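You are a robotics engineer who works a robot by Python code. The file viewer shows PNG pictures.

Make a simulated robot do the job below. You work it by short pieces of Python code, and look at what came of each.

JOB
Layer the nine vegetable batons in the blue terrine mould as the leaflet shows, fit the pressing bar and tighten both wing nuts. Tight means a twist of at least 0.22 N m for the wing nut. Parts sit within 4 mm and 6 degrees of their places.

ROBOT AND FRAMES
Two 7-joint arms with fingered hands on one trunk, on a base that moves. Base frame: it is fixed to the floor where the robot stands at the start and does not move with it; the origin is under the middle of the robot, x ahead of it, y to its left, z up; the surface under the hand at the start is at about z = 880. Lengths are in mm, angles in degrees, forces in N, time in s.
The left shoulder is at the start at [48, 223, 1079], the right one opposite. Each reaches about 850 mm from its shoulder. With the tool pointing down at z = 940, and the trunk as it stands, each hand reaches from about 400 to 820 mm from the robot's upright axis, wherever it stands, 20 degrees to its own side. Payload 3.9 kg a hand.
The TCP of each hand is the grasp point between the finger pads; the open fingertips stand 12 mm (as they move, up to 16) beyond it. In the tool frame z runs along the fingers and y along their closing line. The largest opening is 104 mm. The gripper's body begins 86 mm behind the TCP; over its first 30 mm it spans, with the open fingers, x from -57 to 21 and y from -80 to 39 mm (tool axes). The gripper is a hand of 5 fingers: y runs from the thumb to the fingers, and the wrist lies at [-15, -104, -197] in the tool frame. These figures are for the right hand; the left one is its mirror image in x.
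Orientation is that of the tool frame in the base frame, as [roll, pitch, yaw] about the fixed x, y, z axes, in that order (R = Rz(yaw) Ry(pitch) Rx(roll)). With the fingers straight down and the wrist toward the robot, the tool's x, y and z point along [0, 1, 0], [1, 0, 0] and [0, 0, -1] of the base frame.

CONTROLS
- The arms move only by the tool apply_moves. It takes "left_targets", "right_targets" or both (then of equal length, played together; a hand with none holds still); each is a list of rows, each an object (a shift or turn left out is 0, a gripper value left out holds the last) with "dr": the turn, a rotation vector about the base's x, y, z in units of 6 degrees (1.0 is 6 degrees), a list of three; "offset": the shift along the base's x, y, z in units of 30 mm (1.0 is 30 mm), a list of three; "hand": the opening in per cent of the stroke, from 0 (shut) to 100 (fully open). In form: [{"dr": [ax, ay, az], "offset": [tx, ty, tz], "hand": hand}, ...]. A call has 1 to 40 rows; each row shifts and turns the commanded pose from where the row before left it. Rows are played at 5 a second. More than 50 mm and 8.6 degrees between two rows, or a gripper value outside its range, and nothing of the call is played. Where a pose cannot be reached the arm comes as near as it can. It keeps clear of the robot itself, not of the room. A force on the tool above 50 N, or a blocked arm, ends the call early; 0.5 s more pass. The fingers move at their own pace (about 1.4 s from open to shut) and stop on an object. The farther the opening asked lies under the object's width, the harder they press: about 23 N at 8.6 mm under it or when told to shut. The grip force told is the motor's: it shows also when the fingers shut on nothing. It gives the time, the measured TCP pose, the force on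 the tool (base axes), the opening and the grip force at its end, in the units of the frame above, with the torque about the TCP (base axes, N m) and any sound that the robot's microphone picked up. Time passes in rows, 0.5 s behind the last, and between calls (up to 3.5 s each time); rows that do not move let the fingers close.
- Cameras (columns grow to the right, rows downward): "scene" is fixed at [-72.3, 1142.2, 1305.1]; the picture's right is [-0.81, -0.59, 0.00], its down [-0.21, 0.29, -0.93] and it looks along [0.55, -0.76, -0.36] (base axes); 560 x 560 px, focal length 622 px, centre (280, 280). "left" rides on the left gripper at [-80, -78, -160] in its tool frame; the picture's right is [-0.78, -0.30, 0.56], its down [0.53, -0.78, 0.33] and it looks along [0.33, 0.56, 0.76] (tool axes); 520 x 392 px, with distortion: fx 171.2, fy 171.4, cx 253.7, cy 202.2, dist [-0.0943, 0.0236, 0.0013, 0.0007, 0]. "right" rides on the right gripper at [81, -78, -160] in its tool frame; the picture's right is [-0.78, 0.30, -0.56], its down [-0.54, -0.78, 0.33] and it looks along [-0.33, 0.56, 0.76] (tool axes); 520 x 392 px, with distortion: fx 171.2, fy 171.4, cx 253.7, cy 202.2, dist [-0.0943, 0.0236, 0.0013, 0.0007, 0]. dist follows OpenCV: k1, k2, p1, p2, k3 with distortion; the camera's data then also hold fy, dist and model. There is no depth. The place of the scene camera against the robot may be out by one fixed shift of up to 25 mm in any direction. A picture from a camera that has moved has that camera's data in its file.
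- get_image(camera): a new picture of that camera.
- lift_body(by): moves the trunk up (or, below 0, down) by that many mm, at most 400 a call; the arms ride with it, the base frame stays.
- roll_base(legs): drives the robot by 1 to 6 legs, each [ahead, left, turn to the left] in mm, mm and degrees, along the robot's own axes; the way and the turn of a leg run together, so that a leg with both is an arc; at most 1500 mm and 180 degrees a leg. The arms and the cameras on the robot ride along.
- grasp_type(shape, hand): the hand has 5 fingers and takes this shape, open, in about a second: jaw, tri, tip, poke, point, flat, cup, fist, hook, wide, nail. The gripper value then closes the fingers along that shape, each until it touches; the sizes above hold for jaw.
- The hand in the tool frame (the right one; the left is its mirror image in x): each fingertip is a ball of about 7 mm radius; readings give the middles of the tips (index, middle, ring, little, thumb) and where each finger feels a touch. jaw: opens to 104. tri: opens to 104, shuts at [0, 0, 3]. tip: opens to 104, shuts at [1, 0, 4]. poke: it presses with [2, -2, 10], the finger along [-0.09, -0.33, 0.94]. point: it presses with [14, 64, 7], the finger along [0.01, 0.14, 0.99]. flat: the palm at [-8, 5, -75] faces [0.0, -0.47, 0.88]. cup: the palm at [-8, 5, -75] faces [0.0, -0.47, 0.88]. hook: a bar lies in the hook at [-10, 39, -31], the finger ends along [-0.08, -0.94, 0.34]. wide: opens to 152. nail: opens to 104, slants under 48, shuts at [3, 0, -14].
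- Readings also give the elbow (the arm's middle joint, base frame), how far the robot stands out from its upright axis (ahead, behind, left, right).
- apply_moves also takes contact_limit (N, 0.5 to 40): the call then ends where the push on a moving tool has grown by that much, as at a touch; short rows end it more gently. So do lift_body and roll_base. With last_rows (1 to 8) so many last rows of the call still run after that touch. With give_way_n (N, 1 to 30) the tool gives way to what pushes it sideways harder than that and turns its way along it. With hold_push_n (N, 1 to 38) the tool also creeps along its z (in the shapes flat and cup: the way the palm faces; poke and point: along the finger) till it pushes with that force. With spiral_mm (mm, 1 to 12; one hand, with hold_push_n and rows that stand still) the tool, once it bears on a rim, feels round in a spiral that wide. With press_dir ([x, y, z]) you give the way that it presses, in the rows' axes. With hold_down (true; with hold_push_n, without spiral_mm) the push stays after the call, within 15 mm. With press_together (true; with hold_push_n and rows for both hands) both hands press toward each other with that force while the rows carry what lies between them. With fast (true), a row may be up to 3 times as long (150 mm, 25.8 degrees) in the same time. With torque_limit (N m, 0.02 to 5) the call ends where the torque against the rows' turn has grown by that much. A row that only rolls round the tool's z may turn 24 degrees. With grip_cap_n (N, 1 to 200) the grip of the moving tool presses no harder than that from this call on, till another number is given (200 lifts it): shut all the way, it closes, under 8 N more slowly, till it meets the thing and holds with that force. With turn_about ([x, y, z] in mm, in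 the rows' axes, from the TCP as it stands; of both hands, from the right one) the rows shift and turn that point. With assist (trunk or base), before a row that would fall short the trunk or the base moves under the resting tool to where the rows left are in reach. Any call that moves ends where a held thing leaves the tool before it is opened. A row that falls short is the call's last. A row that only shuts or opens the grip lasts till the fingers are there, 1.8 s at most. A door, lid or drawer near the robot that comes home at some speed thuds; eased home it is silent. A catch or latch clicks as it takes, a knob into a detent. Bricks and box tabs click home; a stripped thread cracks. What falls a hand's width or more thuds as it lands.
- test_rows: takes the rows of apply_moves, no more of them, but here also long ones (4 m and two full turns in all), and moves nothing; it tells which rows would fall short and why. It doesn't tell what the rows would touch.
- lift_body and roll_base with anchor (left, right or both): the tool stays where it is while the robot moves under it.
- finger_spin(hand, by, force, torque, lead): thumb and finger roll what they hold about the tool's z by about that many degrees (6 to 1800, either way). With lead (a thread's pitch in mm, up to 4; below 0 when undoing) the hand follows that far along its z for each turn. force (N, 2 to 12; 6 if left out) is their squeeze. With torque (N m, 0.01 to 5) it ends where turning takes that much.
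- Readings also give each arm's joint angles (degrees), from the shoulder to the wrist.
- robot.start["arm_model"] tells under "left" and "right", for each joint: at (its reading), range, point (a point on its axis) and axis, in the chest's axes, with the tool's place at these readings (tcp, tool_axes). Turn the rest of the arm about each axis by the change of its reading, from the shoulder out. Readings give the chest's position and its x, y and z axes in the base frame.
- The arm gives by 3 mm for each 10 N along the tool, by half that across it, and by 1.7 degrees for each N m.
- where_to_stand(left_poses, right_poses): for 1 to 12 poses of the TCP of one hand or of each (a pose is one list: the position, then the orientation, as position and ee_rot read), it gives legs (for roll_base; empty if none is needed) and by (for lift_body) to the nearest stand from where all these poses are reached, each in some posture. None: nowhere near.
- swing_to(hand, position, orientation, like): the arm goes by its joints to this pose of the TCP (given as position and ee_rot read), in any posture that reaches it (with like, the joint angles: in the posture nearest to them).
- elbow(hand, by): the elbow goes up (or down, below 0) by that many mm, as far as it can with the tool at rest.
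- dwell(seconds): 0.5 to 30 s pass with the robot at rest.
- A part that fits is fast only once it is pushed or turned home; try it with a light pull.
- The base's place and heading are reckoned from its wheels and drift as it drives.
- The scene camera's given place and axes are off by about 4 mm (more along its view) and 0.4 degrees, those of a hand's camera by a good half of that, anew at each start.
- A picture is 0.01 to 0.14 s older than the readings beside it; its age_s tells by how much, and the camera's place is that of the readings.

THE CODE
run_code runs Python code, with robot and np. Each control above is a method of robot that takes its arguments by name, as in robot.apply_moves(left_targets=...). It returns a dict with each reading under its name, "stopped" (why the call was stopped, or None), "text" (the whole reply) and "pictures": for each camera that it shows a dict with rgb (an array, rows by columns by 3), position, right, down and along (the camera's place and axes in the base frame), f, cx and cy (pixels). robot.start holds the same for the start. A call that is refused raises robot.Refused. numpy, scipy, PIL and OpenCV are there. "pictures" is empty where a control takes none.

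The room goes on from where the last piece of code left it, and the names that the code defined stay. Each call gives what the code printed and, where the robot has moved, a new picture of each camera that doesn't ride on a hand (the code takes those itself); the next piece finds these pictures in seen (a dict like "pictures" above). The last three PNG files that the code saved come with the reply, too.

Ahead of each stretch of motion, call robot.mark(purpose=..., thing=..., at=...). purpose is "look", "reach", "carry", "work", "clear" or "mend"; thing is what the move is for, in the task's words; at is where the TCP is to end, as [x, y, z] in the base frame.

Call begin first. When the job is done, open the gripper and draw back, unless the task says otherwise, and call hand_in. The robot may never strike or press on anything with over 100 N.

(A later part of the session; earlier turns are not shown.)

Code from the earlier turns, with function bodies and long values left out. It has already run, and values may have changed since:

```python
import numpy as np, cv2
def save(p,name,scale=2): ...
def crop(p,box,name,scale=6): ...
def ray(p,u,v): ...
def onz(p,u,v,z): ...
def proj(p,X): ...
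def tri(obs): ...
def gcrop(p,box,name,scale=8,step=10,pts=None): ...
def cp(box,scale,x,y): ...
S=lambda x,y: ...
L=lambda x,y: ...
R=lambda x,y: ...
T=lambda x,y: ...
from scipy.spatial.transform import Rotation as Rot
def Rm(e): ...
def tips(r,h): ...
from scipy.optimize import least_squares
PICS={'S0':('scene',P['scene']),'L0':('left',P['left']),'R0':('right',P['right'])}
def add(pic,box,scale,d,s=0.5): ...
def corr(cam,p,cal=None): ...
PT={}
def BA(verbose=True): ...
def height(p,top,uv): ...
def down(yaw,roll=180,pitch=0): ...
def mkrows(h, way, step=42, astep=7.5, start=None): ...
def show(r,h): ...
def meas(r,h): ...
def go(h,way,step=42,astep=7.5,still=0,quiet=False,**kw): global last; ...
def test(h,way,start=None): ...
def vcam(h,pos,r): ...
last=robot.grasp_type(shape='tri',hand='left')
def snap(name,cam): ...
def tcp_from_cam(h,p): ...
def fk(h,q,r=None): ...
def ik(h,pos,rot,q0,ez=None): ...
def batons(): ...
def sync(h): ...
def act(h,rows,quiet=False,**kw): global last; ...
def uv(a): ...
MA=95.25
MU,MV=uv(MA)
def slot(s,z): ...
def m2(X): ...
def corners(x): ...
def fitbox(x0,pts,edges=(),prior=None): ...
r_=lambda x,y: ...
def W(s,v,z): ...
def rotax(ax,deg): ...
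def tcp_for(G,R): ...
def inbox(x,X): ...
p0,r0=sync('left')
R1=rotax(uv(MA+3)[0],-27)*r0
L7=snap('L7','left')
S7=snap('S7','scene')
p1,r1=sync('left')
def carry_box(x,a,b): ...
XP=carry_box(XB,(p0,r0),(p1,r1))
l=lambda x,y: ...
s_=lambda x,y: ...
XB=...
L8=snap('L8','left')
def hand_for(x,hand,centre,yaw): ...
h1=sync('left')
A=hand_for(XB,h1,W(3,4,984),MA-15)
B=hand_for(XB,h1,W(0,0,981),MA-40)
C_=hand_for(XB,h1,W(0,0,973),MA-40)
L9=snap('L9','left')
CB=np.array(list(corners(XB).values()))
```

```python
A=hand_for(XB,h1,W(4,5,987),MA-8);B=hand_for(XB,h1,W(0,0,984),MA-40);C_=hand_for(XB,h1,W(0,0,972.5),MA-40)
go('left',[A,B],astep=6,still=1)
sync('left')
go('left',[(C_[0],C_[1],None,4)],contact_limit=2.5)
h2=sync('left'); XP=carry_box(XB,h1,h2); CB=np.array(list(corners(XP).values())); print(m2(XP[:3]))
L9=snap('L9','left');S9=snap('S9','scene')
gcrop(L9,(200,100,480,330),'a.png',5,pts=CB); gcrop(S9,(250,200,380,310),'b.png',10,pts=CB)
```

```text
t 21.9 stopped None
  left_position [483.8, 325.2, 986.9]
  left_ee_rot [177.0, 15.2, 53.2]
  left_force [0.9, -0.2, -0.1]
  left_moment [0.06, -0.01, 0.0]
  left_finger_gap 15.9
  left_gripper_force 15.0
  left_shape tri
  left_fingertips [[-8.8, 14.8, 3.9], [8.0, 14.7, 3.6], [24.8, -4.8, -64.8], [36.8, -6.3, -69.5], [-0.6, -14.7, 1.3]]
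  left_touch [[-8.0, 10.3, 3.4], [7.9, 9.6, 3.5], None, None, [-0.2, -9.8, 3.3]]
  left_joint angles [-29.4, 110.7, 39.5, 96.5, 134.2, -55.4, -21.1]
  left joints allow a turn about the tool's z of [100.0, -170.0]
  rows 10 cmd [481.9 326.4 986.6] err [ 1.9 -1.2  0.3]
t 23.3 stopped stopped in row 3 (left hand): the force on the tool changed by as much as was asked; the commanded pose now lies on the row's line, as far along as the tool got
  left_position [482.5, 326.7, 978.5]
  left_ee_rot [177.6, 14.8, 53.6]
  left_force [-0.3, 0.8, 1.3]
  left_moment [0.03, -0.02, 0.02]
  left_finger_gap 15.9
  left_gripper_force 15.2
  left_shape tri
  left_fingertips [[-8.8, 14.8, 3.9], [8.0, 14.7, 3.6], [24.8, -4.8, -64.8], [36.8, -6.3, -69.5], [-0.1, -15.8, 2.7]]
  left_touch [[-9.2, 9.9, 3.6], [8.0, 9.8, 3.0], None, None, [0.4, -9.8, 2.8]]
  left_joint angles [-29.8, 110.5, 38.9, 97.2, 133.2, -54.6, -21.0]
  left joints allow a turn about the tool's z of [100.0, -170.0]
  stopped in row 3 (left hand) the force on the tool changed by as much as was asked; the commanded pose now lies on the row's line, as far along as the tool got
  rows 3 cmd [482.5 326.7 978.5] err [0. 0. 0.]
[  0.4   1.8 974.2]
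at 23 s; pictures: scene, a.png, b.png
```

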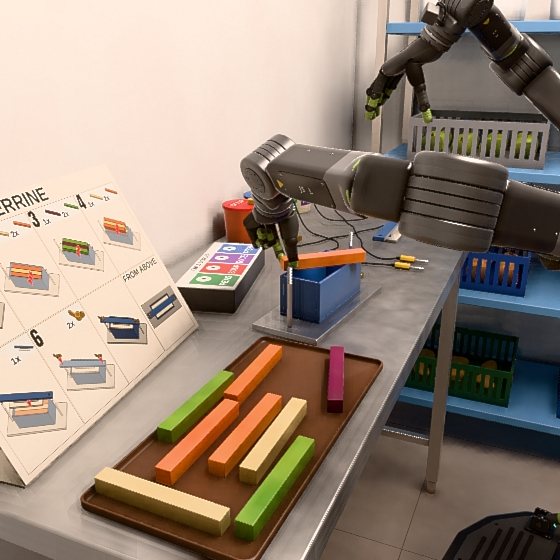

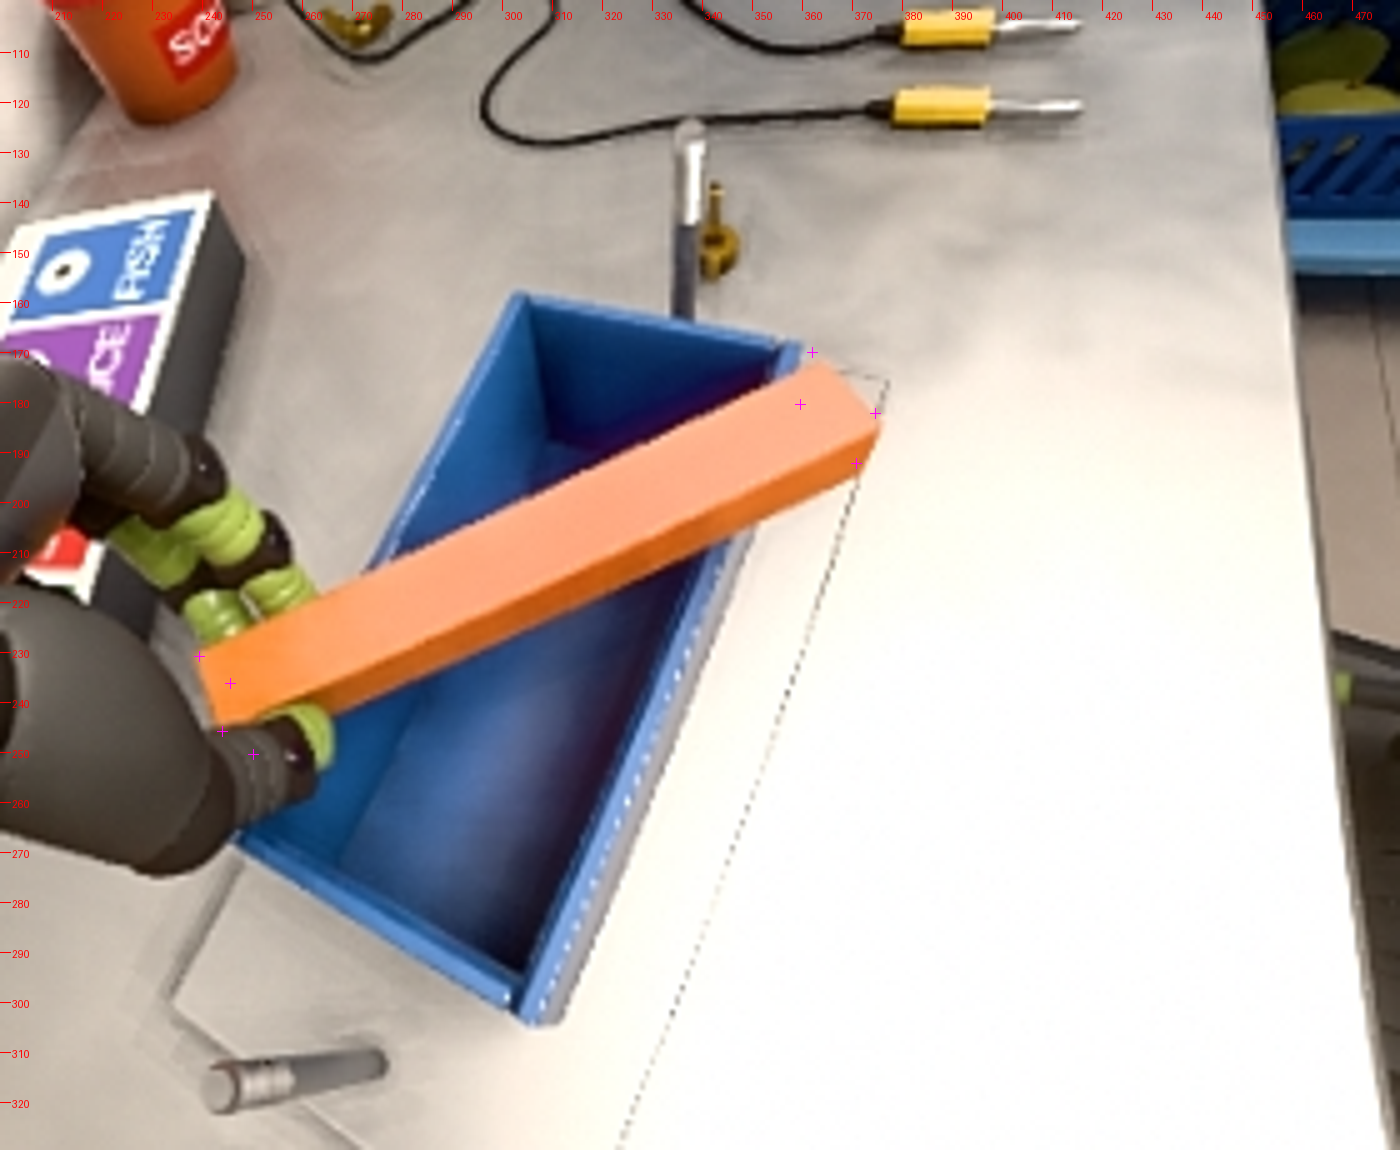

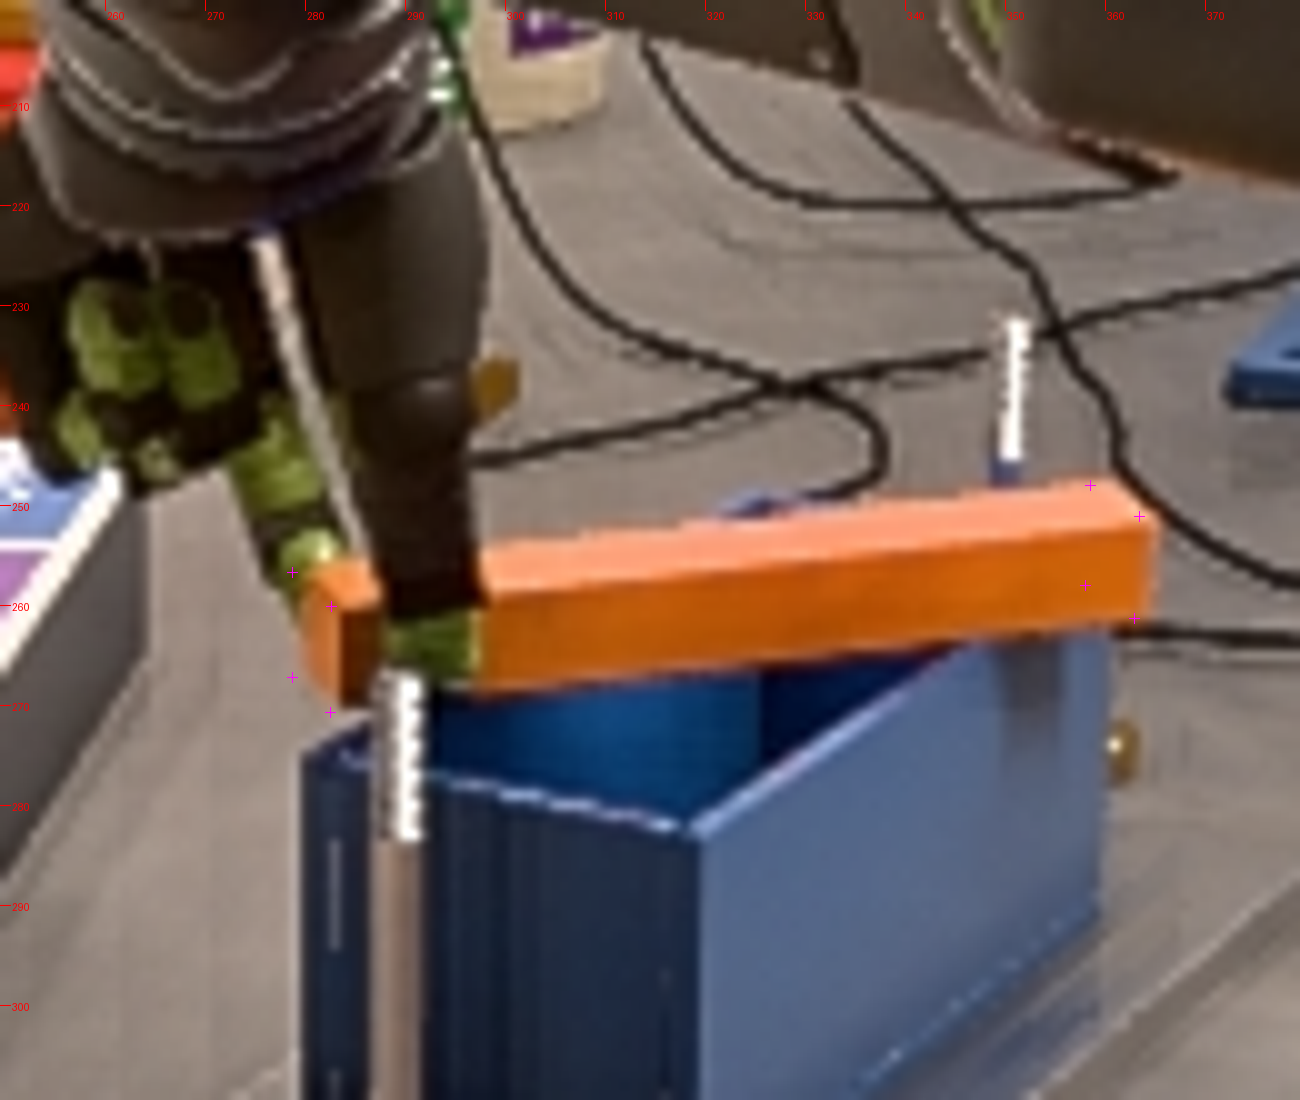

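```python
l=lambda x,y:cp((200,100),5,x,y); s_=lambda x,y:cp((250,200),10,x,y)
XB=fitbox(XP,[(L9,(1,-1,1),l(822,360)),(L9,(-1,-1,1),l(880,425)),(L9,(-1,-1,-1),l(859,472)),(L9,(1,1,1),l(197,655)),(S9,(-1,1,1),s_(340,605)),(S9,(-1,1,-1),s_(339,709)),(S9,(1,1,1),s_(302,568)),(S9,(-1,-1,1),s_(1160,515)),(S9,(-1,-1,-1),s_(1152,619)),(S9,(1,-1,1),s_(1108,476))])
e=Rot.from_rotvec(XB[3:]).as_euler('yxz',degrees=True); print(m2(XB[:3]),e)
yaw=e[2]+90; ub,vb=uv(yaw); cB=np.array([XB[0],XB[1],974.0])
act('left',[{'hand':35}],quiet=True)
p0,r0=sync('left')
go('left',[(p0+[0,0,9]-vb*6,None,35),(cB+[0,0,13],down(yaw),33)],step=20,astep=5,still=1)
L9=snap('L9','left');S9=snap('S9','scene');CB=np.array(list(corners(XB).values()))
print(inbox(XB,sync('left')[0]))
gcrop(L9,(170,130,420,330),'a.png',6,pts=CB); gcrop(S9,(250,200,380,310),'b.png',10,pts=CB)
```

```text
res [ 0.4 -0.4  1.1 -0.4  0.7 -0.5  0.5  0.4 -0.5 -0.1 -0.7 -0.  -0.4 -0.3
 -1.2  0.7 -1.2  0.3 -0.8  0.9]
[ -0.9   2.4 975. ] [ -2.5   0.4 -35.4]
t 26.7 stopped None
  left_position [444.7, 276.8, 987.4]
  left_ee_rot [179.8, -0.2, 55.0]
  left_force [0.5, 0.2, 0.0]
  left_moment [0.0, -0.02, 0.03]
  left_finger_gap 34.5
  left_gripper_force 0.1
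  left_shape tri
  left_fingertips [[-9.2, 23.7, 3.8], [8.4, 23.9, 4.6], [25.4, -6.6, -54.9], [35.8, -8.7, -61.7], [0.2, -24.9, 2.8]]
  left_joint angles [-15.3, 113.3, 32.1, 118.2, 109.2, -49.1, 4.5]
  left joints allow a turn about the tool's z of [170.0, -160.0]
  rows 6 cmd [446.2 279.4 987. ] err [-1.5 -2.6  0.4]
[-0.2 -0.5 12.9]
at 27 s; pictures: scene, a.png, b.png
```

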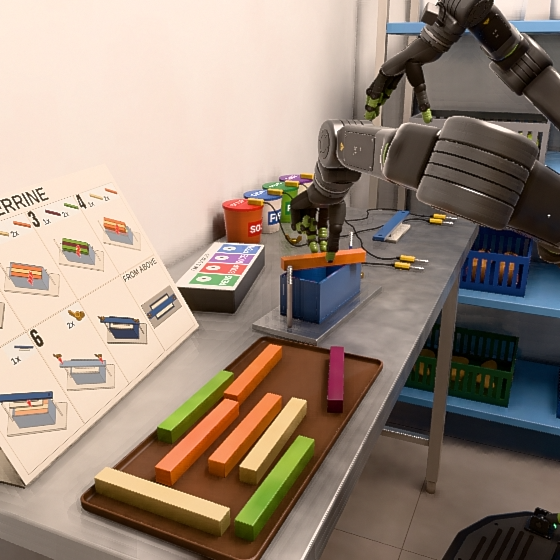

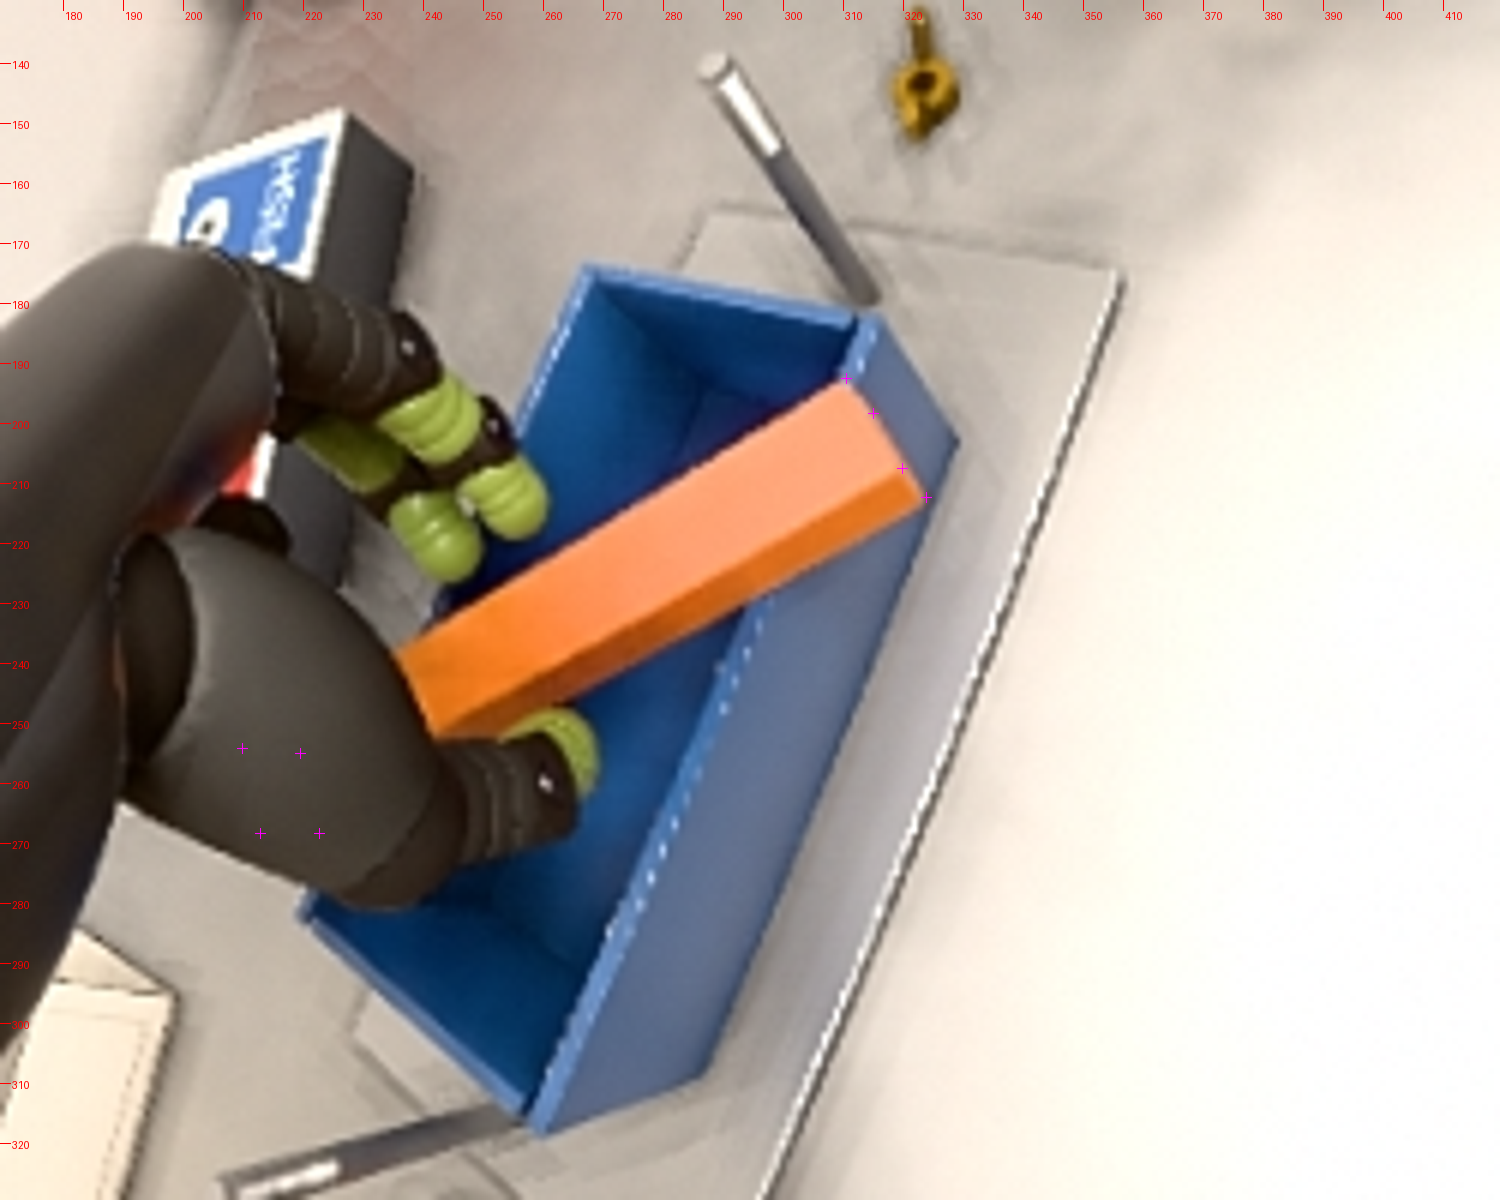

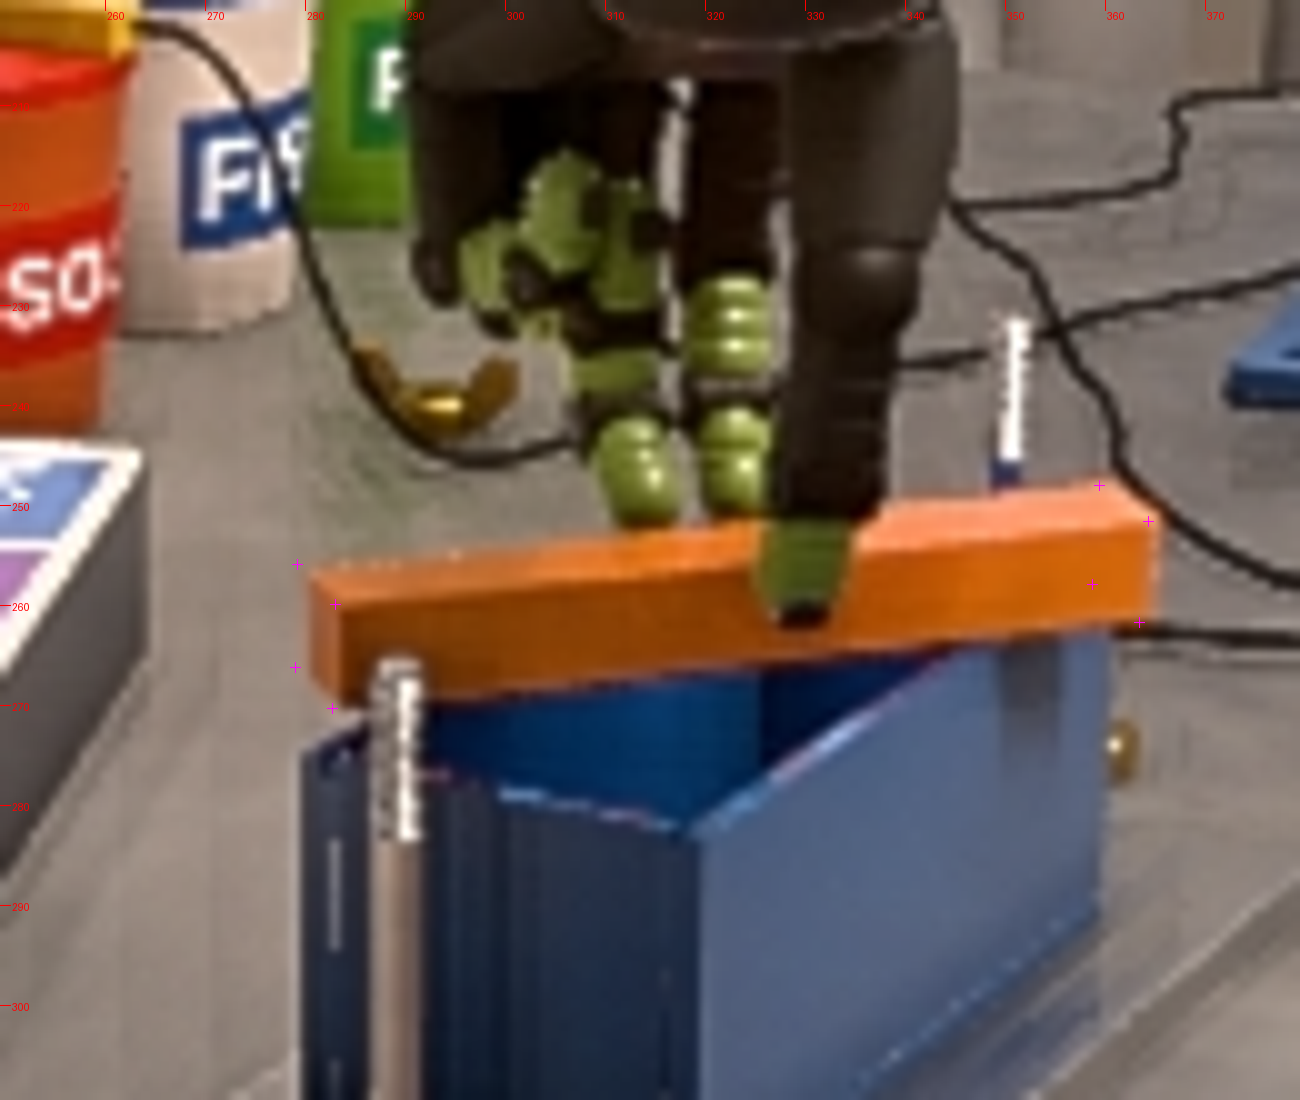

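```python
cB=cB-vb*0.8
sync('left')
go('left',[([cB[0],cB[1],979.3],down(yaw),28)],step=8,quiet=True)
act('left',[{'hand':0}],grip_cap_n=15)
h1=sync('left'); print(inbox(XB,h1[0]))
robot.mark(purpose='carry',thing='orange baton',at=W(21.3,0,977).tolist())
go('left',[(h1[0]+[0,0,10],None),(W(21,0,988),down(MA))],step=20,astep=7,still=2)
h2=sync('left'); print(m2(h2[0]))
XP=carry_box(np.r_[cB,0,0,np.radians(yaw-90)],h1,h2);CB=np.array(list(corners(XP).values()))
def mould_pts(z=963.8): return np.array([W(s*a_,v*b_,z) for s in(-1,1) for v in(-1,1) for a_,b_ in((32,78),(37,83))])
L9=snap('L9','left');S9=snap('S9','scene')
gcrop(L9,(190,130,400,310),'a.png',8,pts=np.vstack([CB,mould_pts()])); gcrop(S9,(260,210,375,305),'b.png',13,pts=np.vstack([CB,mould_pts()]))
```

```text
t 28.8 stopped None
  left_position [446.1, 276.3, 979.6]
  left_ee_rot [179.9, 0.4, 54.5]
  left_force [0.7, 0.6, -0.3]
  left_mean force [-0.04, 0.03, 0.34]
  left_moment [-0.01, 0.0, -0.03]
  left_finger_gap 13.9
  left_gripper_force 15.3
  left_shape tri
  left_fingertips [[-8.7, 13.7, 3.8], [7.5, 14.3, 4.0], [24.5, -6.7, -60.1], [34.8, -7.5, -66.6], [-0.3, -15.2, 2.9]]
  left_touch [[-8.7, 9.4, 3.8], [8.0, 8.9, 3.1], None, None, [-0.3, -10.3, 2.5]]
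  left_joint angles [-16.7, 113.2, 31.8, 118.2, 109.1, -47.9, 3.7]
  left joints allow a turn about the tool's z of [180.0, -160.0]
[ 0.6 -2.3  3.2]
t 30.9 stopped None
  left_position [469.6, 277.0, 989.4]
  left_ee_rot [179.8, 0.0, 95.4]
  left_force [0.0, 0.2, -0.1]
  left_mean force [0.03, 0.26, -0.88]
  left_moment [-0.02, 0.02, -0.03]
  left_finger_gap 13.8
  left_gripper_force 14.9
  left_shape tri
  left_fingertips [[-8.7, 13.7, 3.8], [7.5, 14.3, 4.0], [25.4, -3.9, -67.0], [36.3, -5.3, -70.1], [-0.3, -15.2, 2.9]]
  left_touch [[-8.0, 8.8, 3.9], [7.3, 10.4, 3.8], None, None, [0.4, -10.8, 3.6]]
  left_joint angles [-12.7, 130.3, 25.8, 122.7, 86.3, -50.3, 67.3]
  left joints allow a turn about the tool's z of [180.0, -110.0]
  rows 9 cmd [468.2 278.9 988. ] err [ 1.4 -1.9  1.4]
[ 21.7   1.2 987.1]
at 31 s; pictures: scene, a.png, b.png
```

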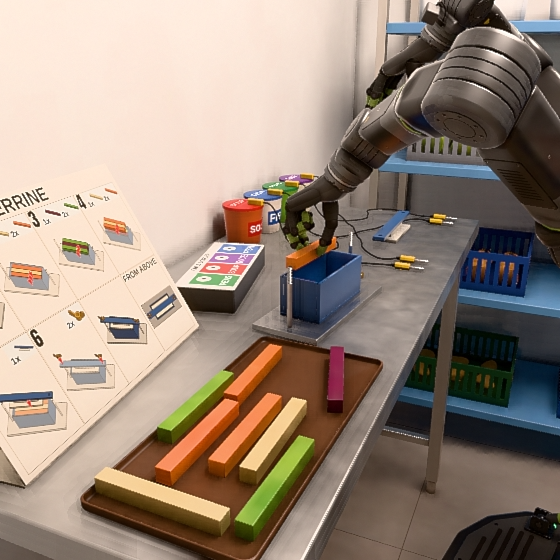

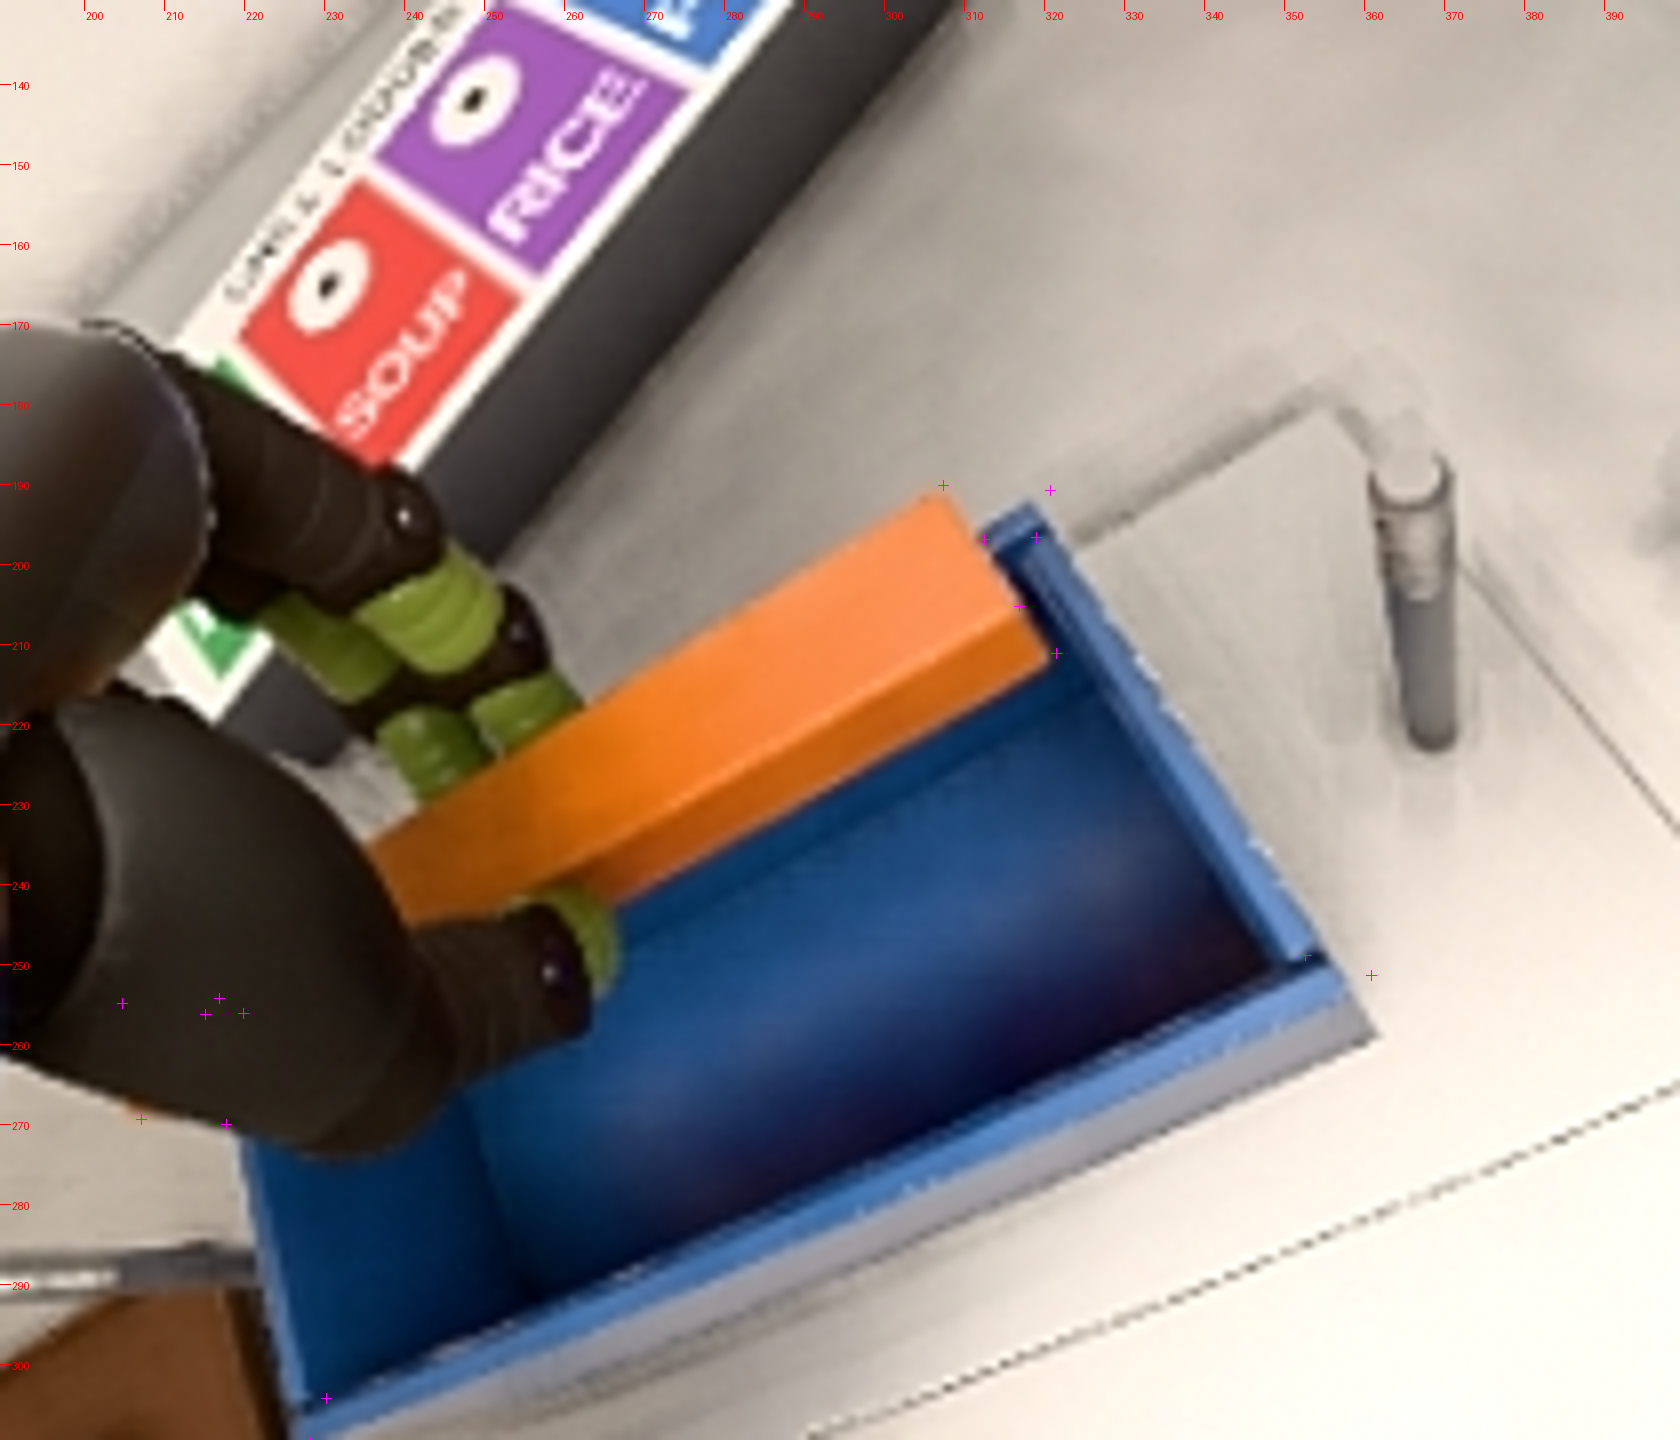

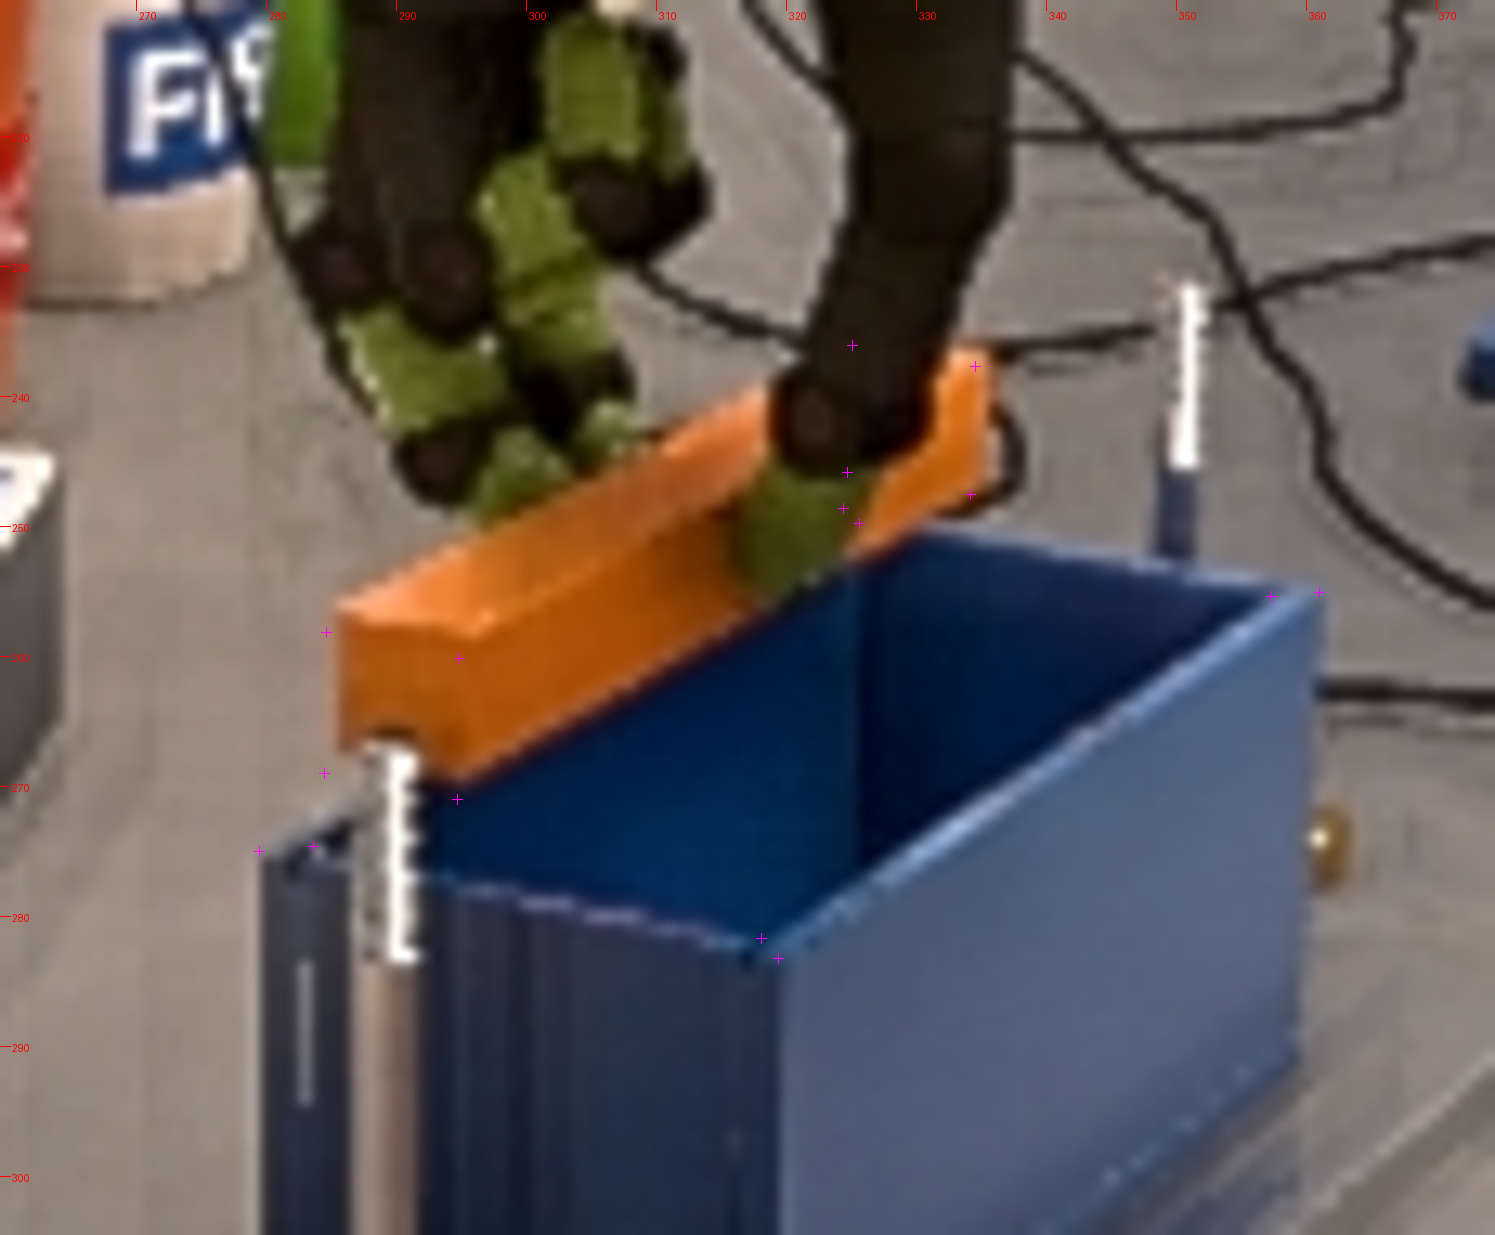

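```python
print(m2(tcp_from_cam('left',PICS['L9'][1])[0]),L9['age_s'])
L10=snap('L10','left');S10=snap('S10','scene');R10=snap('R10','right')
print(m2(tcp_from_cam('left',PICS['L10'][1])[0]),tcp_from_cam('left',PICS['L10'][1])[1].as_euler('xyz',degrees=True))
h2=sync('left');XP=carry_box(np.r_[cB,0,0,np.radians(yaw-90)],h1,h2);CB=np.array(list(corners(XP).values()))
ref=np.vstack([CB,mould_pts(),[PT[k] for k in ['soup','rice','fish','stud-','stud+','nutA']]])
gcrop(L10,(190,110,400,320),'a.png',8,pts=ref); gcrop(R10,(0,120,200,265),'b.png',7,pts=ref)
```

```text
[ 21.7   1.2 987.1] 0.016
[ 21.7   1.2 987.1] [179.8  -0.1  95.4]
at 31 s; pictures: a.png, b.png
```

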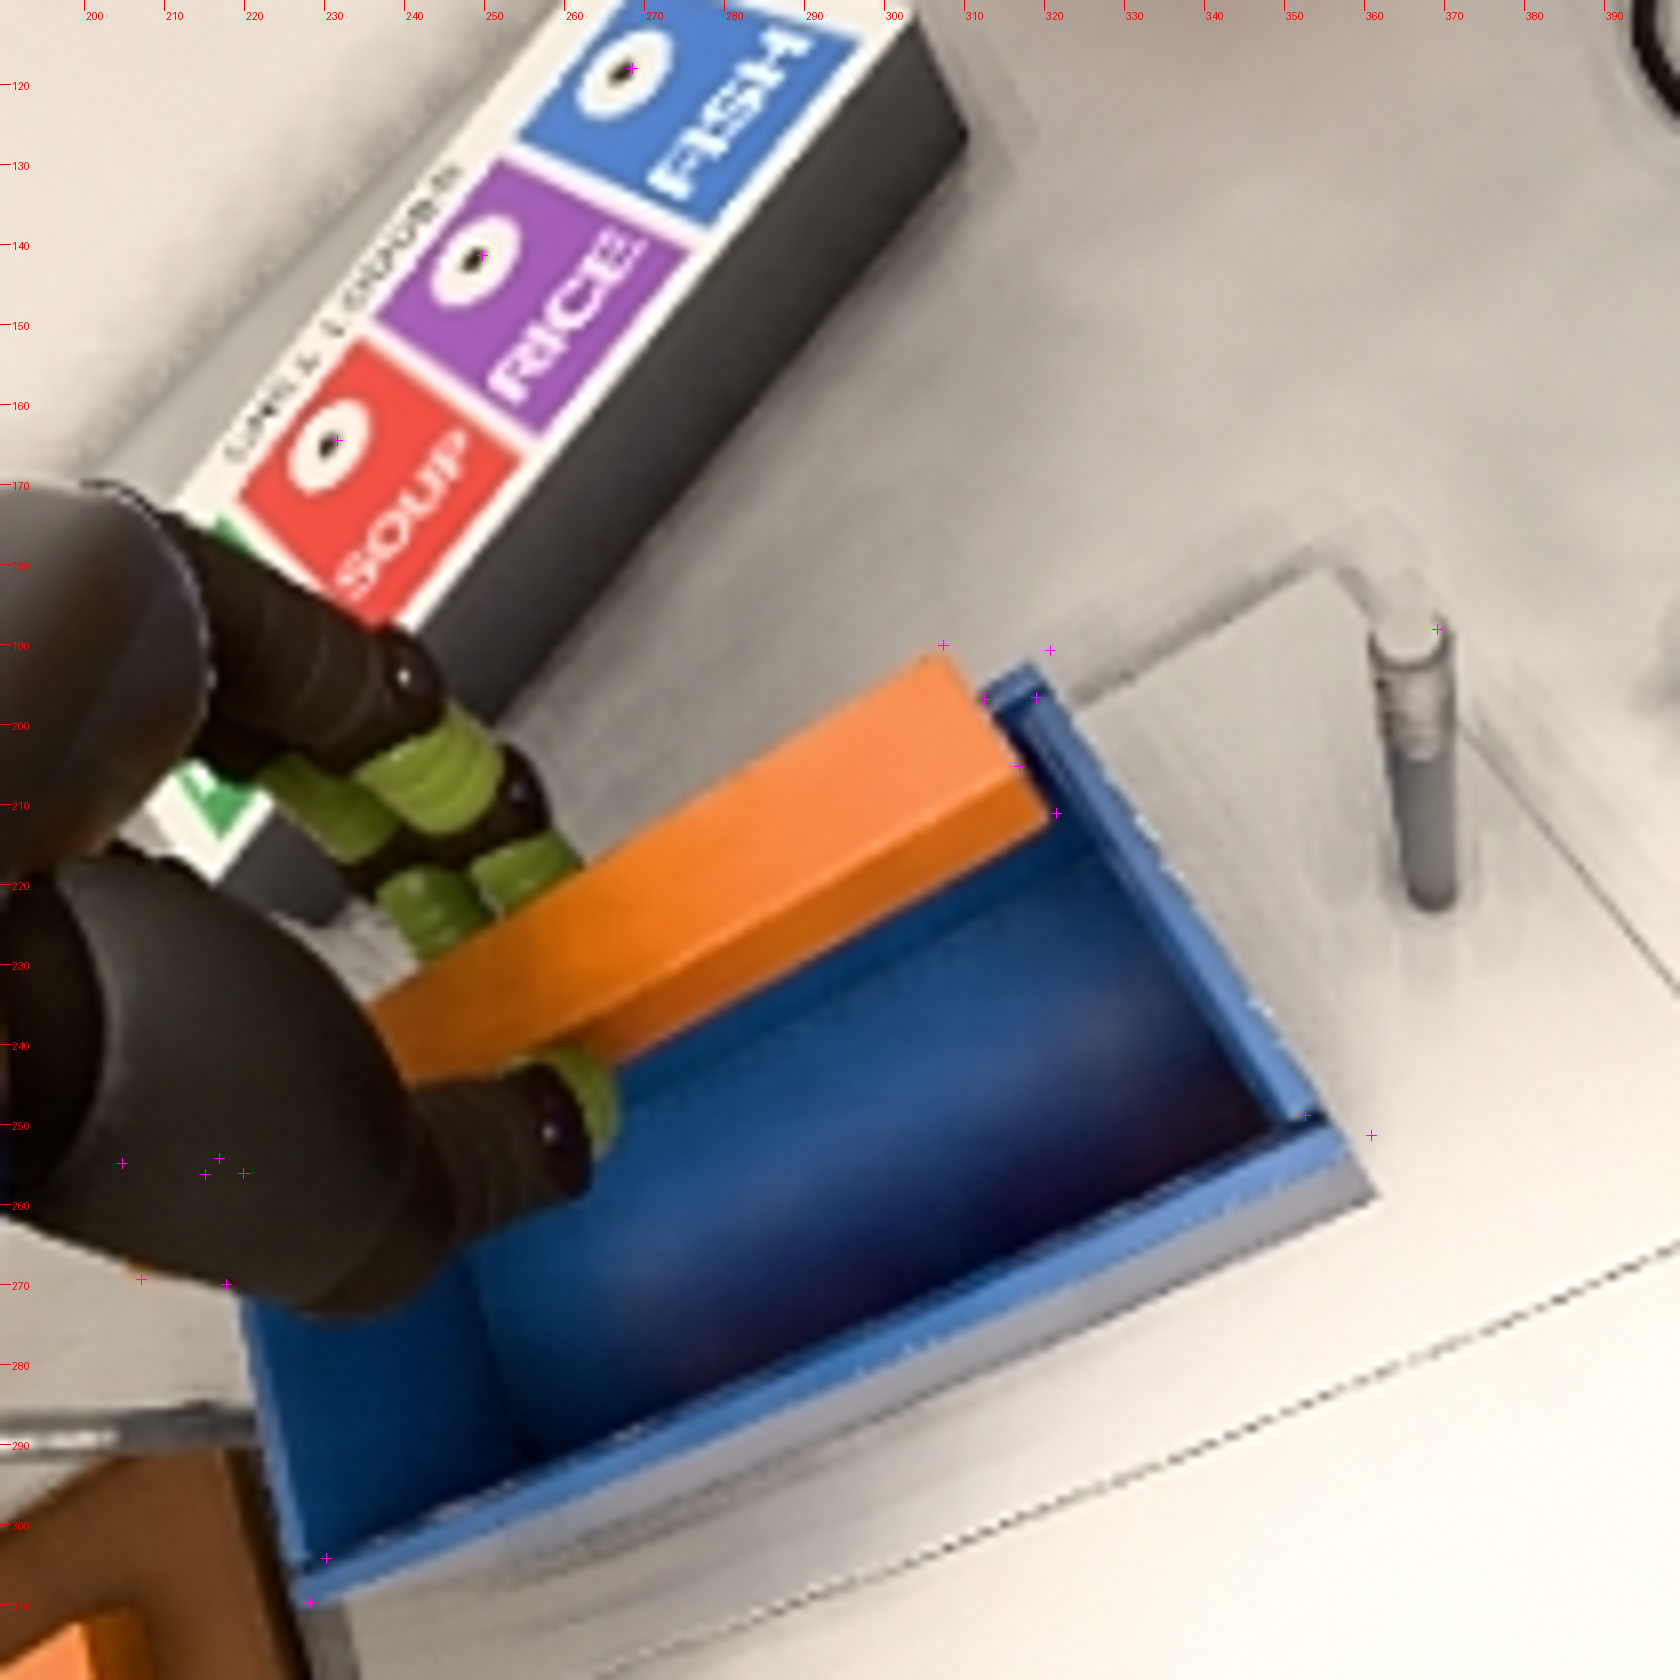

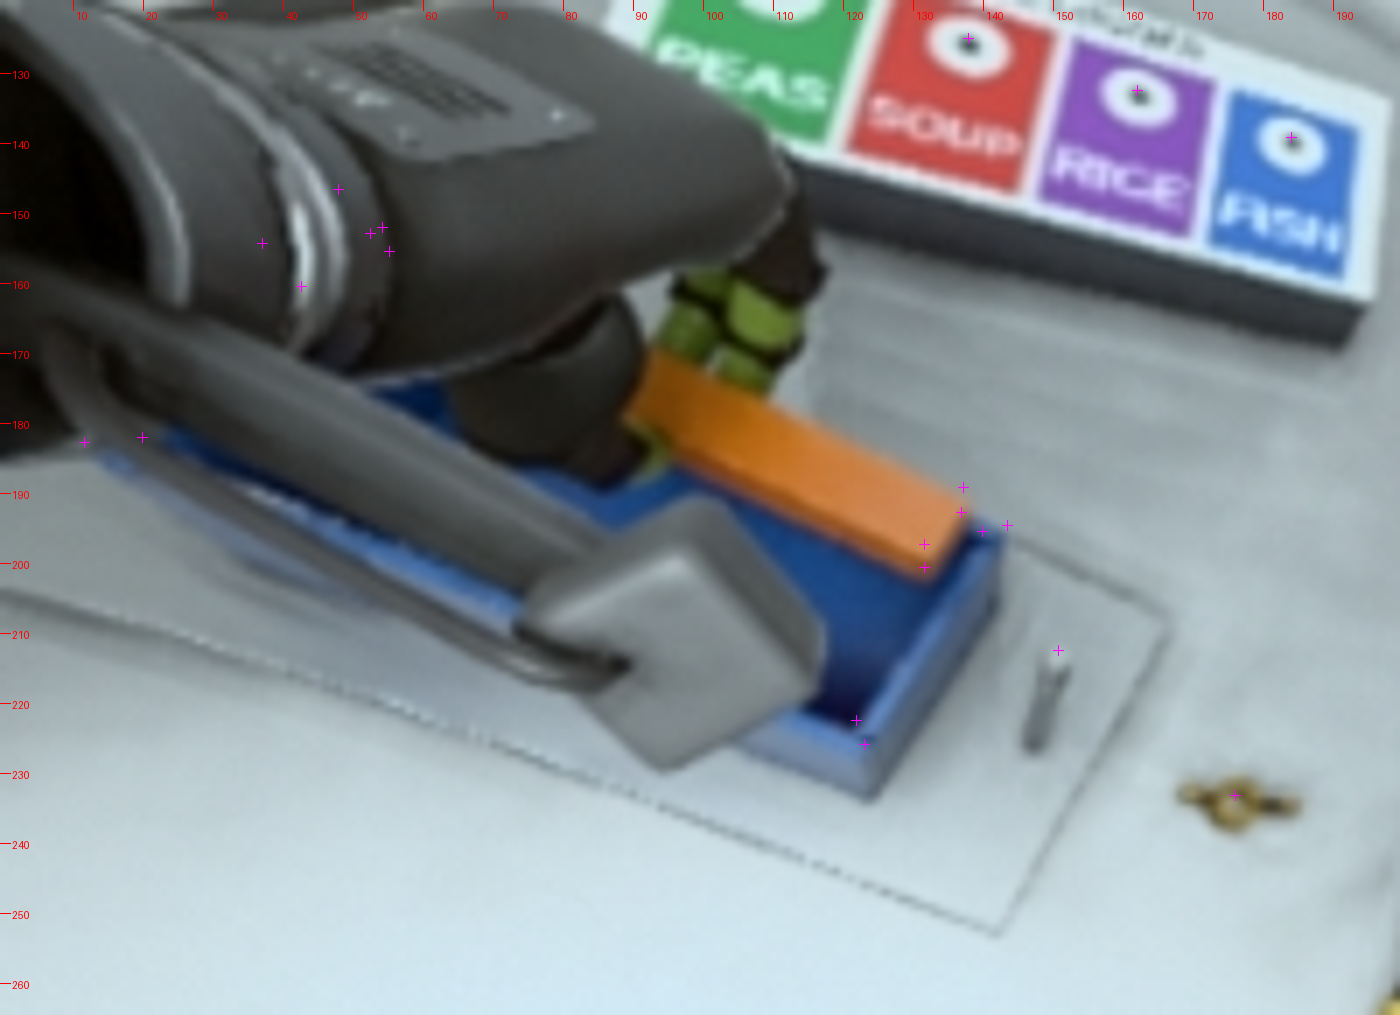

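```python
def shifted(p,d):
    q=dict(p); Rr=Rot.from_rotvec(np.radians(d[3:])); q['position']=p['position']+d[:3]
    for k in('right','down','along'): q[k]=Rr.apply(p[k])
    return q
RIM=963.8
def LM(k):
    if isinstance(k,tuple): return W(*k)
    return PT[k]
def pnp(p,obs,sp=2.5,sr=.3):
    X=np.array([LM(k) for k,q in obs]); U=np.array([q for k,q in obs])
    f=lambda d:np.r_[((proj(shifted(p,d),X)-U)/.45).ravel(),d[:3]/sp,d[3:]/sr]
    s=least_squares(f,np.zeros(6),loss='soft_l1',f_scale=2); print('pnp',np.round([s.x[:3]@MU,s.x[:3]@MV,s.x[2]],1),np.round(s.x[3:],2),'res',np.round(s.fun[:-6]*.45,1)); return shifted(p,s.x)
l=lambda x,y:cp((190,110),8,x,y); s_=lambda x,y:cp((260,210),13,x,y)
Lc=pnp(L10,[((37,-83,RIM),l(1030,660)),((-37,-83,RIM),l(1349,1156)),((-37,-83,891),l(1379,1194)),((-37,83,RIM),l(292,1607)),('stud-',l(1408,638)),('fish',l(622,72)),('rice',l(472,259)),('soup',l(327,445))])
XB=fitbox(XP,[(Lc,(1,-1,1),l(940,650)),(Lc,(-1,-1,1),l(1015,770)),(Lc,(-1,-1,-1),l(1049,820)),(S9,(1,1,1),s_(335,607)),(S9,(-1,1,1),s_(468,634)),(S9,(-1,1,-1),s_(463,790)),(S9,(1,1,-1),s_(337,752)),(S9,(-1,-1,1),s_(993,352)),(S9,(-1,-1,-1),s_(985,490))],
 [(Lc,(1,1,1),(1,-1,1),l(375,1003)),(Lc,(1,1,1),(1,-1,1),l(580,872)),(Lc,(-1,1,1),(-1,-1,1),l(560,1027)),(Lc,(-1,1,-1),(-1,-1,-1),l(620,1065))])
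print(m2(XB[:3]),Rot.from_rotvec(XB[3:]).as_euler('yxz',degrees=True))
print('inner',[m2(onz(Lc,*l(*q),RIM)) for q in [(1020,712),(1288,1122),(1300,1135),(310,1575)]])
print('floor',[m2(onz(Lc,*l(*q),899)) for q in [(1100,840),(467,1255),(540,1445)]])
```

```text
pnp [ 0.1 -3.5 -1.7] [ 0.1 -0.1  0.1] res [ 0.  -0.  -0.2 -0.9 -0.1 -0.1 -0.1  0.3  0.5  0.5  0.1  0.   0.   0.
  0.   0. ]
res [-0.2 -0.2 -0.1  0.2  0.4  0.1  0.   0.5  0.   0.2  0.3 -0.8 -0.2  0.2
 -0.3  0.4 -0.  -0.3  0.6  0.1 -0.7  0.2]
[ 20.7   0.4 984.2] [0.6 0.8 5.1]
inner [array([ 30.9, -78. , 963.8]), array([-31.7, -79. , 963.8]), array([-33.5, -79.4, 963.8]), array([-33.4,  77.7, 963.8])]
floor [array([ 32.5, -75.7, 899. ]), array([ 20.4,  75.6, 899. ]), array([-19.5,  71.6, 899. ])]
at 31 s; pictures: none, as the robot has not moved
```

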